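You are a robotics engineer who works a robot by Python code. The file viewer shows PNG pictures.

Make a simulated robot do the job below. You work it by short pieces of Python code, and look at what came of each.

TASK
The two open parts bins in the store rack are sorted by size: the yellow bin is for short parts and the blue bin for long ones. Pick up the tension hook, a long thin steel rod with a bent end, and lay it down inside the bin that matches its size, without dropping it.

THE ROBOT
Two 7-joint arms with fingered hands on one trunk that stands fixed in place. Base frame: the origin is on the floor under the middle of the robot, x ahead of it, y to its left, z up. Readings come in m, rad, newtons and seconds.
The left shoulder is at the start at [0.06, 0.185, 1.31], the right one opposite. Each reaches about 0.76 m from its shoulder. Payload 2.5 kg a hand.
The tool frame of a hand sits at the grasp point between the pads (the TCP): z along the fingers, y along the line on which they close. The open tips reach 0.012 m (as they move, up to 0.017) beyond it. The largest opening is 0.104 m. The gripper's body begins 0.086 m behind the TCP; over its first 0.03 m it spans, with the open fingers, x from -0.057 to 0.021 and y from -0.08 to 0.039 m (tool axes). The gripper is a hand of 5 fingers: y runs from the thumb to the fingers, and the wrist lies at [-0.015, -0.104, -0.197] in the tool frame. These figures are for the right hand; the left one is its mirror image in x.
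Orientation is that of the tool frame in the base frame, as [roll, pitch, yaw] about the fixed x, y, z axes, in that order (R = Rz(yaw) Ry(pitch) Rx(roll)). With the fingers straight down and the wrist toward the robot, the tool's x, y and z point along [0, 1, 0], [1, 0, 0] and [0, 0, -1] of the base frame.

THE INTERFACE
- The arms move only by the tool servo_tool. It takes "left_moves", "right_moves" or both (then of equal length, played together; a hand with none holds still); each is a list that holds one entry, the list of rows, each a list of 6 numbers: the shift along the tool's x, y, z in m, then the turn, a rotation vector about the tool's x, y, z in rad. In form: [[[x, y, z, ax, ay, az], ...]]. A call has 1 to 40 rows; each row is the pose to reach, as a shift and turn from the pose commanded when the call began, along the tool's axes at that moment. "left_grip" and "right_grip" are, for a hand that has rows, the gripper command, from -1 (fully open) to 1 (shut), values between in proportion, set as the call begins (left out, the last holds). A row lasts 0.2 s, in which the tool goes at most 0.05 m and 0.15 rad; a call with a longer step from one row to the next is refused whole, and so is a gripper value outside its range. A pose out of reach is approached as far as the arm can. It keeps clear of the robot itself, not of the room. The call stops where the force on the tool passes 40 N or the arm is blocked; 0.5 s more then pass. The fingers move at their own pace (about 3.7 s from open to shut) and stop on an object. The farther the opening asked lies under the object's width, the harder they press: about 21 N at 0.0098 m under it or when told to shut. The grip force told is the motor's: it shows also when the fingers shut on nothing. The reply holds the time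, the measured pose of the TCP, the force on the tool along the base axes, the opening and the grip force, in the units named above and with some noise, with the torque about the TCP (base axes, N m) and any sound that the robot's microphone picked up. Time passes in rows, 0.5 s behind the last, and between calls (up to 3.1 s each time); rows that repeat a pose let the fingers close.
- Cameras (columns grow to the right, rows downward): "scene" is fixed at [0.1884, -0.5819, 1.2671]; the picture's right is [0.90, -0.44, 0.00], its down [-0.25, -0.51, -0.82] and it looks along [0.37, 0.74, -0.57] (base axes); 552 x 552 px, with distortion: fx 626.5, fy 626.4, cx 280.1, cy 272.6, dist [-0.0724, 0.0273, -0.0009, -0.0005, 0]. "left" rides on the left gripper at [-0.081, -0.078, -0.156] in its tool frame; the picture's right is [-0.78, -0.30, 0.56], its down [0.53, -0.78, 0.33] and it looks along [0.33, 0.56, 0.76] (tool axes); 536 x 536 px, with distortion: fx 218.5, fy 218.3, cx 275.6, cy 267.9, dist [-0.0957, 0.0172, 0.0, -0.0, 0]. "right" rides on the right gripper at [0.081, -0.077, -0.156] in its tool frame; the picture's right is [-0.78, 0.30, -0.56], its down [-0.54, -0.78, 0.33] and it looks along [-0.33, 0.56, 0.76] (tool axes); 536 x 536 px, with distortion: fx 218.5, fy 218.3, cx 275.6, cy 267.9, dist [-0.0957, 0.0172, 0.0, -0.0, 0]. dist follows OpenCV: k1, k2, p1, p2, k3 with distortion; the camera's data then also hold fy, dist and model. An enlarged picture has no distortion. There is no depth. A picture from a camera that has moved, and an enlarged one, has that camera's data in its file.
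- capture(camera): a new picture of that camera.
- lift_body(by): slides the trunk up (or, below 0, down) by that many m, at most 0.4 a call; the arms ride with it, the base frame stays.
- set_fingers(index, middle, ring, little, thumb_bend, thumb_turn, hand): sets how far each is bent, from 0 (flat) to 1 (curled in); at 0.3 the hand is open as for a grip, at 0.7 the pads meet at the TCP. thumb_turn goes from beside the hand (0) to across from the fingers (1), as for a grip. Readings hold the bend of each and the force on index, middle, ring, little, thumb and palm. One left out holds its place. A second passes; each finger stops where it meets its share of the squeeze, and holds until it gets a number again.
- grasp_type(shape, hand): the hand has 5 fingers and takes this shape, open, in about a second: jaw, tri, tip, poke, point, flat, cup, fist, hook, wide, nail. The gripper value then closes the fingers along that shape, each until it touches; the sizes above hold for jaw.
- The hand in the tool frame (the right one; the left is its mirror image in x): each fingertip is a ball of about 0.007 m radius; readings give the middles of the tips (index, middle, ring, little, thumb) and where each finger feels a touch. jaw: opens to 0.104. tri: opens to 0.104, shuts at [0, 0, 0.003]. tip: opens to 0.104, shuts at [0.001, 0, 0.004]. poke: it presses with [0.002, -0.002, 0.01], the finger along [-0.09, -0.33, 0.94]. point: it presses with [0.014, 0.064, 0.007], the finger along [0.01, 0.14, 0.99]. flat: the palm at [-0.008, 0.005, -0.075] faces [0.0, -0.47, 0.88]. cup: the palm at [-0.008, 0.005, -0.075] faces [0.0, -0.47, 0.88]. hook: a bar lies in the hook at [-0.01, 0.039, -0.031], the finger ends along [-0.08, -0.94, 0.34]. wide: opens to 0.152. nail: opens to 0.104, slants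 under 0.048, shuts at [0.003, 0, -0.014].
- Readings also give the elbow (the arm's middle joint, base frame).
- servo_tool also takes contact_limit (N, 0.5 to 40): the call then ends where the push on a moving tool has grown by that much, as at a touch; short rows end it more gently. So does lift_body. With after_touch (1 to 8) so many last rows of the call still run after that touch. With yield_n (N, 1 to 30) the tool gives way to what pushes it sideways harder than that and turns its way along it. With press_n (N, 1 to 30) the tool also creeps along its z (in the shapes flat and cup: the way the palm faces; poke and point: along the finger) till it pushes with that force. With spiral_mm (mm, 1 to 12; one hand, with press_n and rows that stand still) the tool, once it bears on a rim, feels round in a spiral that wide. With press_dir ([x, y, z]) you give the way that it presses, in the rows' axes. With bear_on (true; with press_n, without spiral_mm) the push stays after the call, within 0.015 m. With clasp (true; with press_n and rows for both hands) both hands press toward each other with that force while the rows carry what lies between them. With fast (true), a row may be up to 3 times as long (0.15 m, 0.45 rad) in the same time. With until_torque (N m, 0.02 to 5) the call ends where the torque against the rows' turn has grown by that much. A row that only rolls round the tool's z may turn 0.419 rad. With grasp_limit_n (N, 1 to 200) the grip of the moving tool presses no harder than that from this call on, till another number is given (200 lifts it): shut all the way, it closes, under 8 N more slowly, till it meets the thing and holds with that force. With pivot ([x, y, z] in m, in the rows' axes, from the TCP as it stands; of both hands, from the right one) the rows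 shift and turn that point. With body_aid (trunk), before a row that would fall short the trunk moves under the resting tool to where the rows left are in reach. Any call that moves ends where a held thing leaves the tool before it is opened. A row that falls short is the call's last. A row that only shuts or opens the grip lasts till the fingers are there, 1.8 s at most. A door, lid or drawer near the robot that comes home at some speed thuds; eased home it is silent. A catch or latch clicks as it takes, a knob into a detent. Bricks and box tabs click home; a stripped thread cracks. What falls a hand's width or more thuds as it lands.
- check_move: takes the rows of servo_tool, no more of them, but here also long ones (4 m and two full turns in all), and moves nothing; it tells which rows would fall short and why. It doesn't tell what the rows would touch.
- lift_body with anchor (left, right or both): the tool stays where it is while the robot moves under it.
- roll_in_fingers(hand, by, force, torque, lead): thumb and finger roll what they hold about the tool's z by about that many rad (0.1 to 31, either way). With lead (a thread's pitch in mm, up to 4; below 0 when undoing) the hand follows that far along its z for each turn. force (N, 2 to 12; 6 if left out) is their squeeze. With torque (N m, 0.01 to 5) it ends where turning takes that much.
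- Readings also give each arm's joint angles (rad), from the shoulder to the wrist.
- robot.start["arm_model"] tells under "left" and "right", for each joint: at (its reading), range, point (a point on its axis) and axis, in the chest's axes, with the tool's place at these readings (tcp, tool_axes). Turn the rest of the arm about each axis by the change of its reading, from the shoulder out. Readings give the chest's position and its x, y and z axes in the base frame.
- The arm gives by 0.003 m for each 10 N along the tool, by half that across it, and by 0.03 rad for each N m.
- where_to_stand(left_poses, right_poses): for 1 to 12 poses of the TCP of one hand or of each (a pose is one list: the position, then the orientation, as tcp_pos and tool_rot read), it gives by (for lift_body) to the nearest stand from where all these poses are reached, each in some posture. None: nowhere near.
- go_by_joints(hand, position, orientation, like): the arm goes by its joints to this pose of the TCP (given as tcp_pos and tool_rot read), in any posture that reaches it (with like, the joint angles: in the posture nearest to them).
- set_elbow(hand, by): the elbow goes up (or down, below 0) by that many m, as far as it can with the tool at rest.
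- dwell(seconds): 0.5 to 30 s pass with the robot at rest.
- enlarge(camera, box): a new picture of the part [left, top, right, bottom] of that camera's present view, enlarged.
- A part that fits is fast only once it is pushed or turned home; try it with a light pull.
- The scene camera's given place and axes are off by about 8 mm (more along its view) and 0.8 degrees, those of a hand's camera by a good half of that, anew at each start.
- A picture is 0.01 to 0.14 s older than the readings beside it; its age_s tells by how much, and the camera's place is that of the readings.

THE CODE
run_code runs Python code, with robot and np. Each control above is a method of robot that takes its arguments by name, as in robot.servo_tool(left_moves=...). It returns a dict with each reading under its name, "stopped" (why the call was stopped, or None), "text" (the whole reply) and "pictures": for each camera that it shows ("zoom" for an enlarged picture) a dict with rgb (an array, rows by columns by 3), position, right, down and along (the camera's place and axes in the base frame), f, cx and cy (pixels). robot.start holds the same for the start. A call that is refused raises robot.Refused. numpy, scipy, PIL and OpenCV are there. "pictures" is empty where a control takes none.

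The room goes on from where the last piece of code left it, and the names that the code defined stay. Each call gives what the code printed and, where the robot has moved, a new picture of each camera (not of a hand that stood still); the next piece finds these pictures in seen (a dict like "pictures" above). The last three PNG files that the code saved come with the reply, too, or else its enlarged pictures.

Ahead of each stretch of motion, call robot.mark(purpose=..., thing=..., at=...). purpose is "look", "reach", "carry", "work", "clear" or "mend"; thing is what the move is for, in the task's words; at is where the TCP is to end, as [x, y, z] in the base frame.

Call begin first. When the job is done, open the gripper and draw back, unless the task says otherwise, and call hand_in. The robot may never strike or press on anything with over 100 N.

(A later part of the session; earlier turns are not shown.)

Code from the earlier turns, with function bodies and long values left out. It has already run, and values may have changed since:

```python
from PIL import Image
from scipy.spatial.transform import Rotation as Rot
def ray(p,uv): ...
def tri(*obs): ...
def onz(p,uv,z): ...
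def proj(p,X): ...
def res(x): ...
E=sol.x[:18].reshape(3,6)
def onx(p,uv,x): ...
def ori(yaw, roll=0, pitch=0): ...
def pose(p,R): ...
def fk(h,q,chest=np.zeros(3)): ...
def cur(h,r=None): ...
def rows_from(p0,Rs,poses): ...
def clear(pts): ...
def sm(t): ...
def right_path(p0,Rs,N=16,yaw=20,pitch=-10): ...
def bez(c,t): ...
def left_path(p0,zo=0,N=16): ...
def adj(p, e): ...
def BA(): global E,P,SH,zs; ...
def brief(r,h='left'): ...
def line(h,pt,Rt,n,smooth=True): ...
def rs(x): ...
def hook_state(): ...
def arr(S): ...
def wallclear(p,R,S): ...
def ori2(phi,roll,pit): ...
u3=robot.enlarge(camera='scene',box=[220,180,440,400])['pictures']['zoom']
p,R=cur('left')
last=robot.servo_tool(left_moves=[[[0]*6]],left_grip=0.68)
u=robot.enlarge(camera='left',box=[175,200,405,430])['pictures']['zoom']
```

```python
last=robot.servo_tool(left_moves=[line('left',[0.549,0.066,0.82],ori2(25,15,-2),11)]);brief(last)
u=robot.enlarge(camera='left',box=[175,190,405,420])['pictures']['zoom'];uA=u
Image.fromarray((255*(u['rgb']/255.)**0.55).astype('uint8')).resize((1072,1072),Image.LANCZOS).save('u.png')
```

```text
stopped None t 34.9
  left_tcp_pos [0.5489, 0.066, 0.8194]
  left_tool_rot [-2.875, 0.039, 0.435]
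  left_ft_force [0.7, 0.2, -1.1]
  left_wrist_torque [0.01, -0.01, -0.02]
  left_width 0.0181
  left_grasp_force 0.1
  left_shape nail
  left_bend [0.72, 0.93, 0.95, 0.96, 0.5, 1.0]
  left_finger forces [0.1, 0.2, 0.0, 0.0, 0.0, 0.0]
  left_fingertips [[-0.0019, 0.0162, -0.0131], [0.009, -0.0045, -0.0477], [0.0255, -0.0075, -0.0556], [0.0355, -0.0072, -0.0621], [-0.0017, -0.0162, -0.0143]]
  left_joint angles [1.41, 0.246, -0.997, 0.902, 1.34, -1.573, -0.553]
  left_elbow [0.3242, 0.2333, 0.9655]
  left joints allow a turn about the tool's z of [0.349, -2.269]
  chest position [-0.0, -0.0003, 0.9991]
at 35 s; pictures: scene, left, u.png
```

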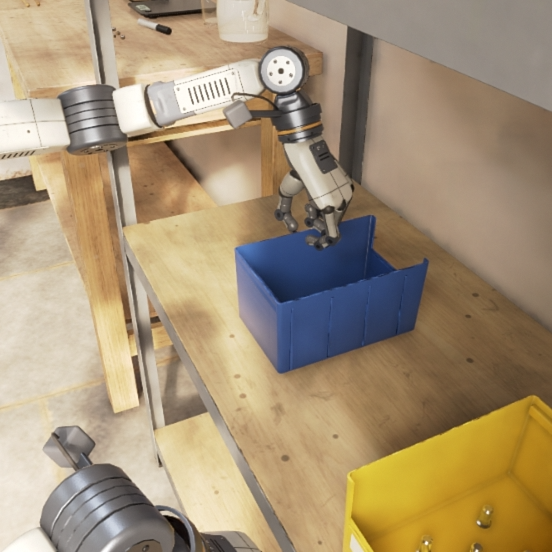

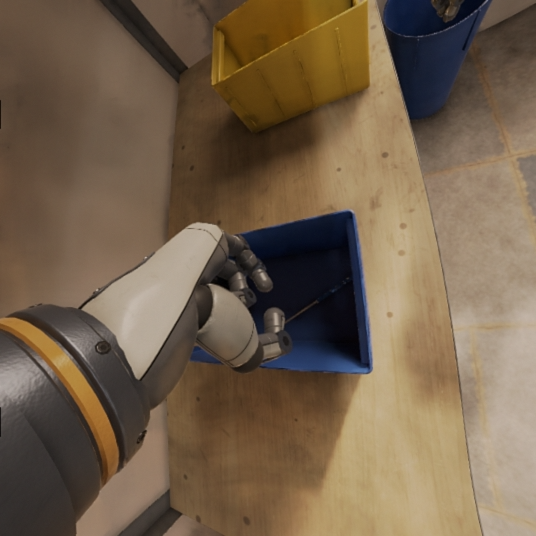

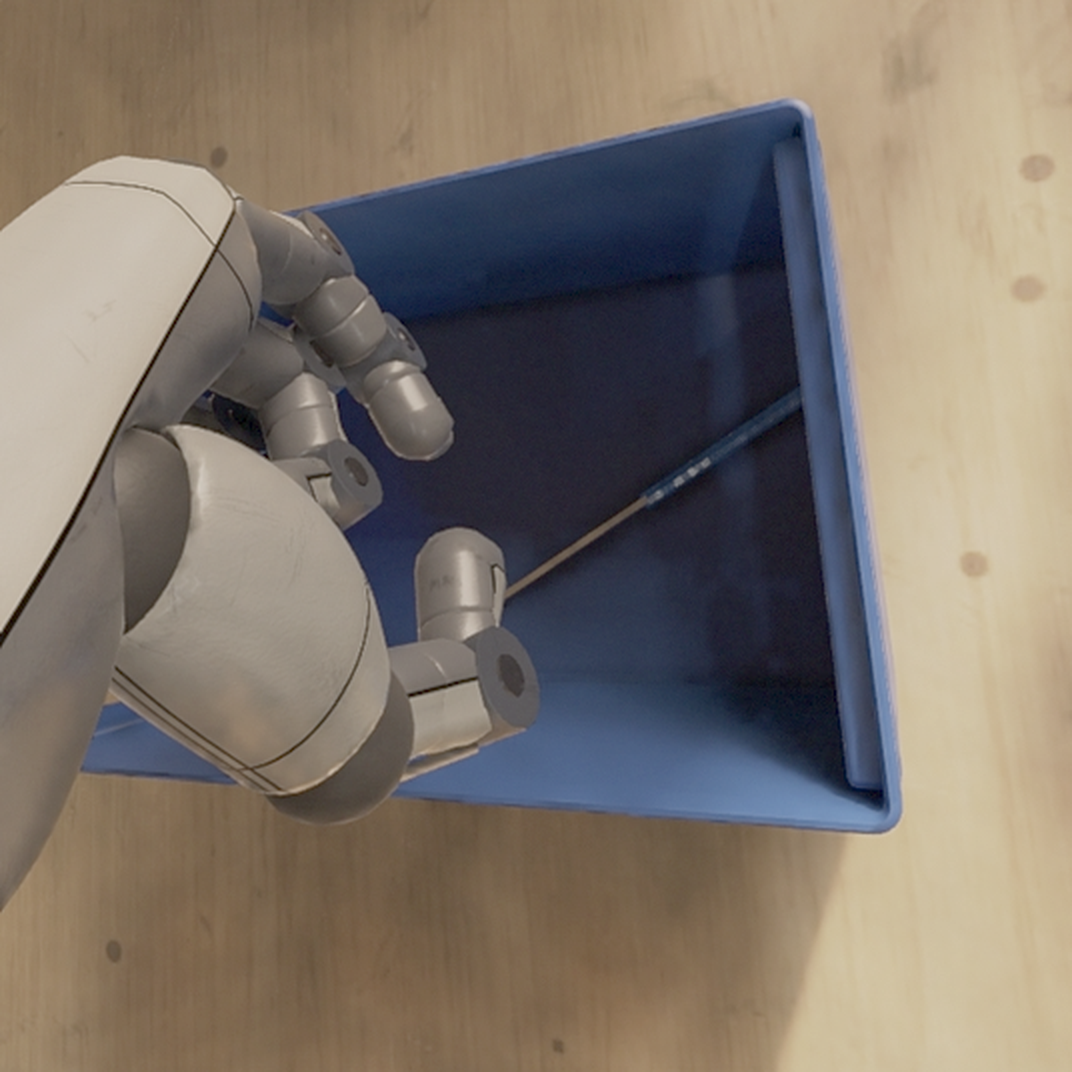

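```python
p0,Rs=cur('left');Rt=ori(-45,5);rv=Rot.from_matrix(Rs.T@Rt).as_rotvec();pe=[0.36,0.11,0.87]
path=[(bez([p0,[0.52,0.07,0.87],pe],sm(t)),Rs@Rot.from_rotvec(rv*sm(t)).as_matrix()) for t in np.linspace(0,1,13)[1:]]
t=robot.check_move(left_moves=[rows_from(p0,Rs,path)])['text'];print(t)
if t.startswith('every row'):
    robot.mark(purpose='clear',thing='tension hook',at=pe)
    last=robot.servo_tool(left_moves=[rows_from(p0,Rs,path)],left_grip=-1);brief(last)
    a=adj(uA,E[2]);print('hook in bin',onz(a,(323,250),0.672),onz(a,(400,198),0.672),onz(a,(254,297),0.675))
    robot.enlarge(camera='scene',box=[220,180,440,400])
```

```text
every row is in reach
left fingertips at the last pose, as now bent (base frame): [[0.37, 0.096, 0.881], [0.367, 0.116, 0.918], [0.376, 0.129, 0.925], [0.384, 0.137, 0.932], [0.348, 0.12, 0.886]]
stopped None t 37.8
  left_tcp_pos [0.3604, 0.1094, 0.8692]
  left_tool_rot [-3.055, -0.002, 0.79]
  left_ft_force [0.7, -0.6, 1.3]
  left_wrist_torque [0.01, 0.02, 0.02]
  left_width 0.0946
  left_grasp_force 0.1
  left_shape nail
  left_bend [0.33, 0.93, 0.95, 0.96, 0.34, 0.97]
  left_finger forces [0.0, 0.0, 0.1, 0.0, 0.0, 0.0]
  left_fingertips [[-0.0014, 0.0537, 0.0037], [0.009, -0.0045, -0.0477], [0.0255, -0.0075, -0.0556], [0.0355, -0.0072, -0.0621], [-0.0001, -0.0592, 0.0019]]
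  left_joint angles [1.164, 0.922, -0.763, 2.271, 1.433, -1.587, 0.429]
  left_elbow [0.2245, 0.3932, 0.9433]
  left joints allow a turn about the tool's z of [3.316, -2.967]
  chest position [-0.0, -0.0003, 0.9997]
hook in bin [0.5495 0.063  0.672 ] [0.4955 0.0331 0.672 ] [0.602  0.0928 0.675 ]
at 39 s; pictures: scene, left, 154_zoom.png
```

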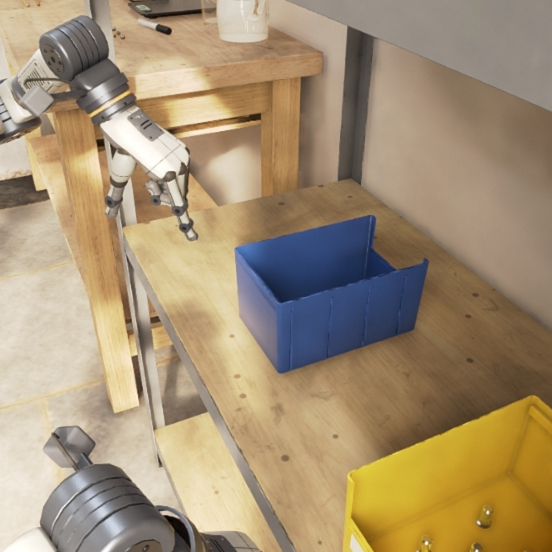

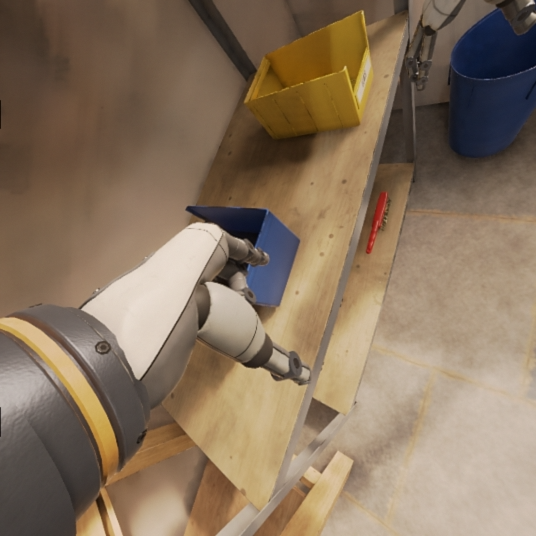

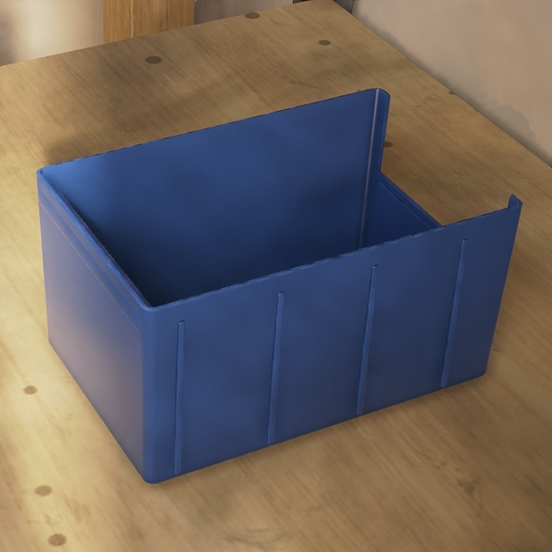

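Request:
hand_in()

```text
Handed in.
```

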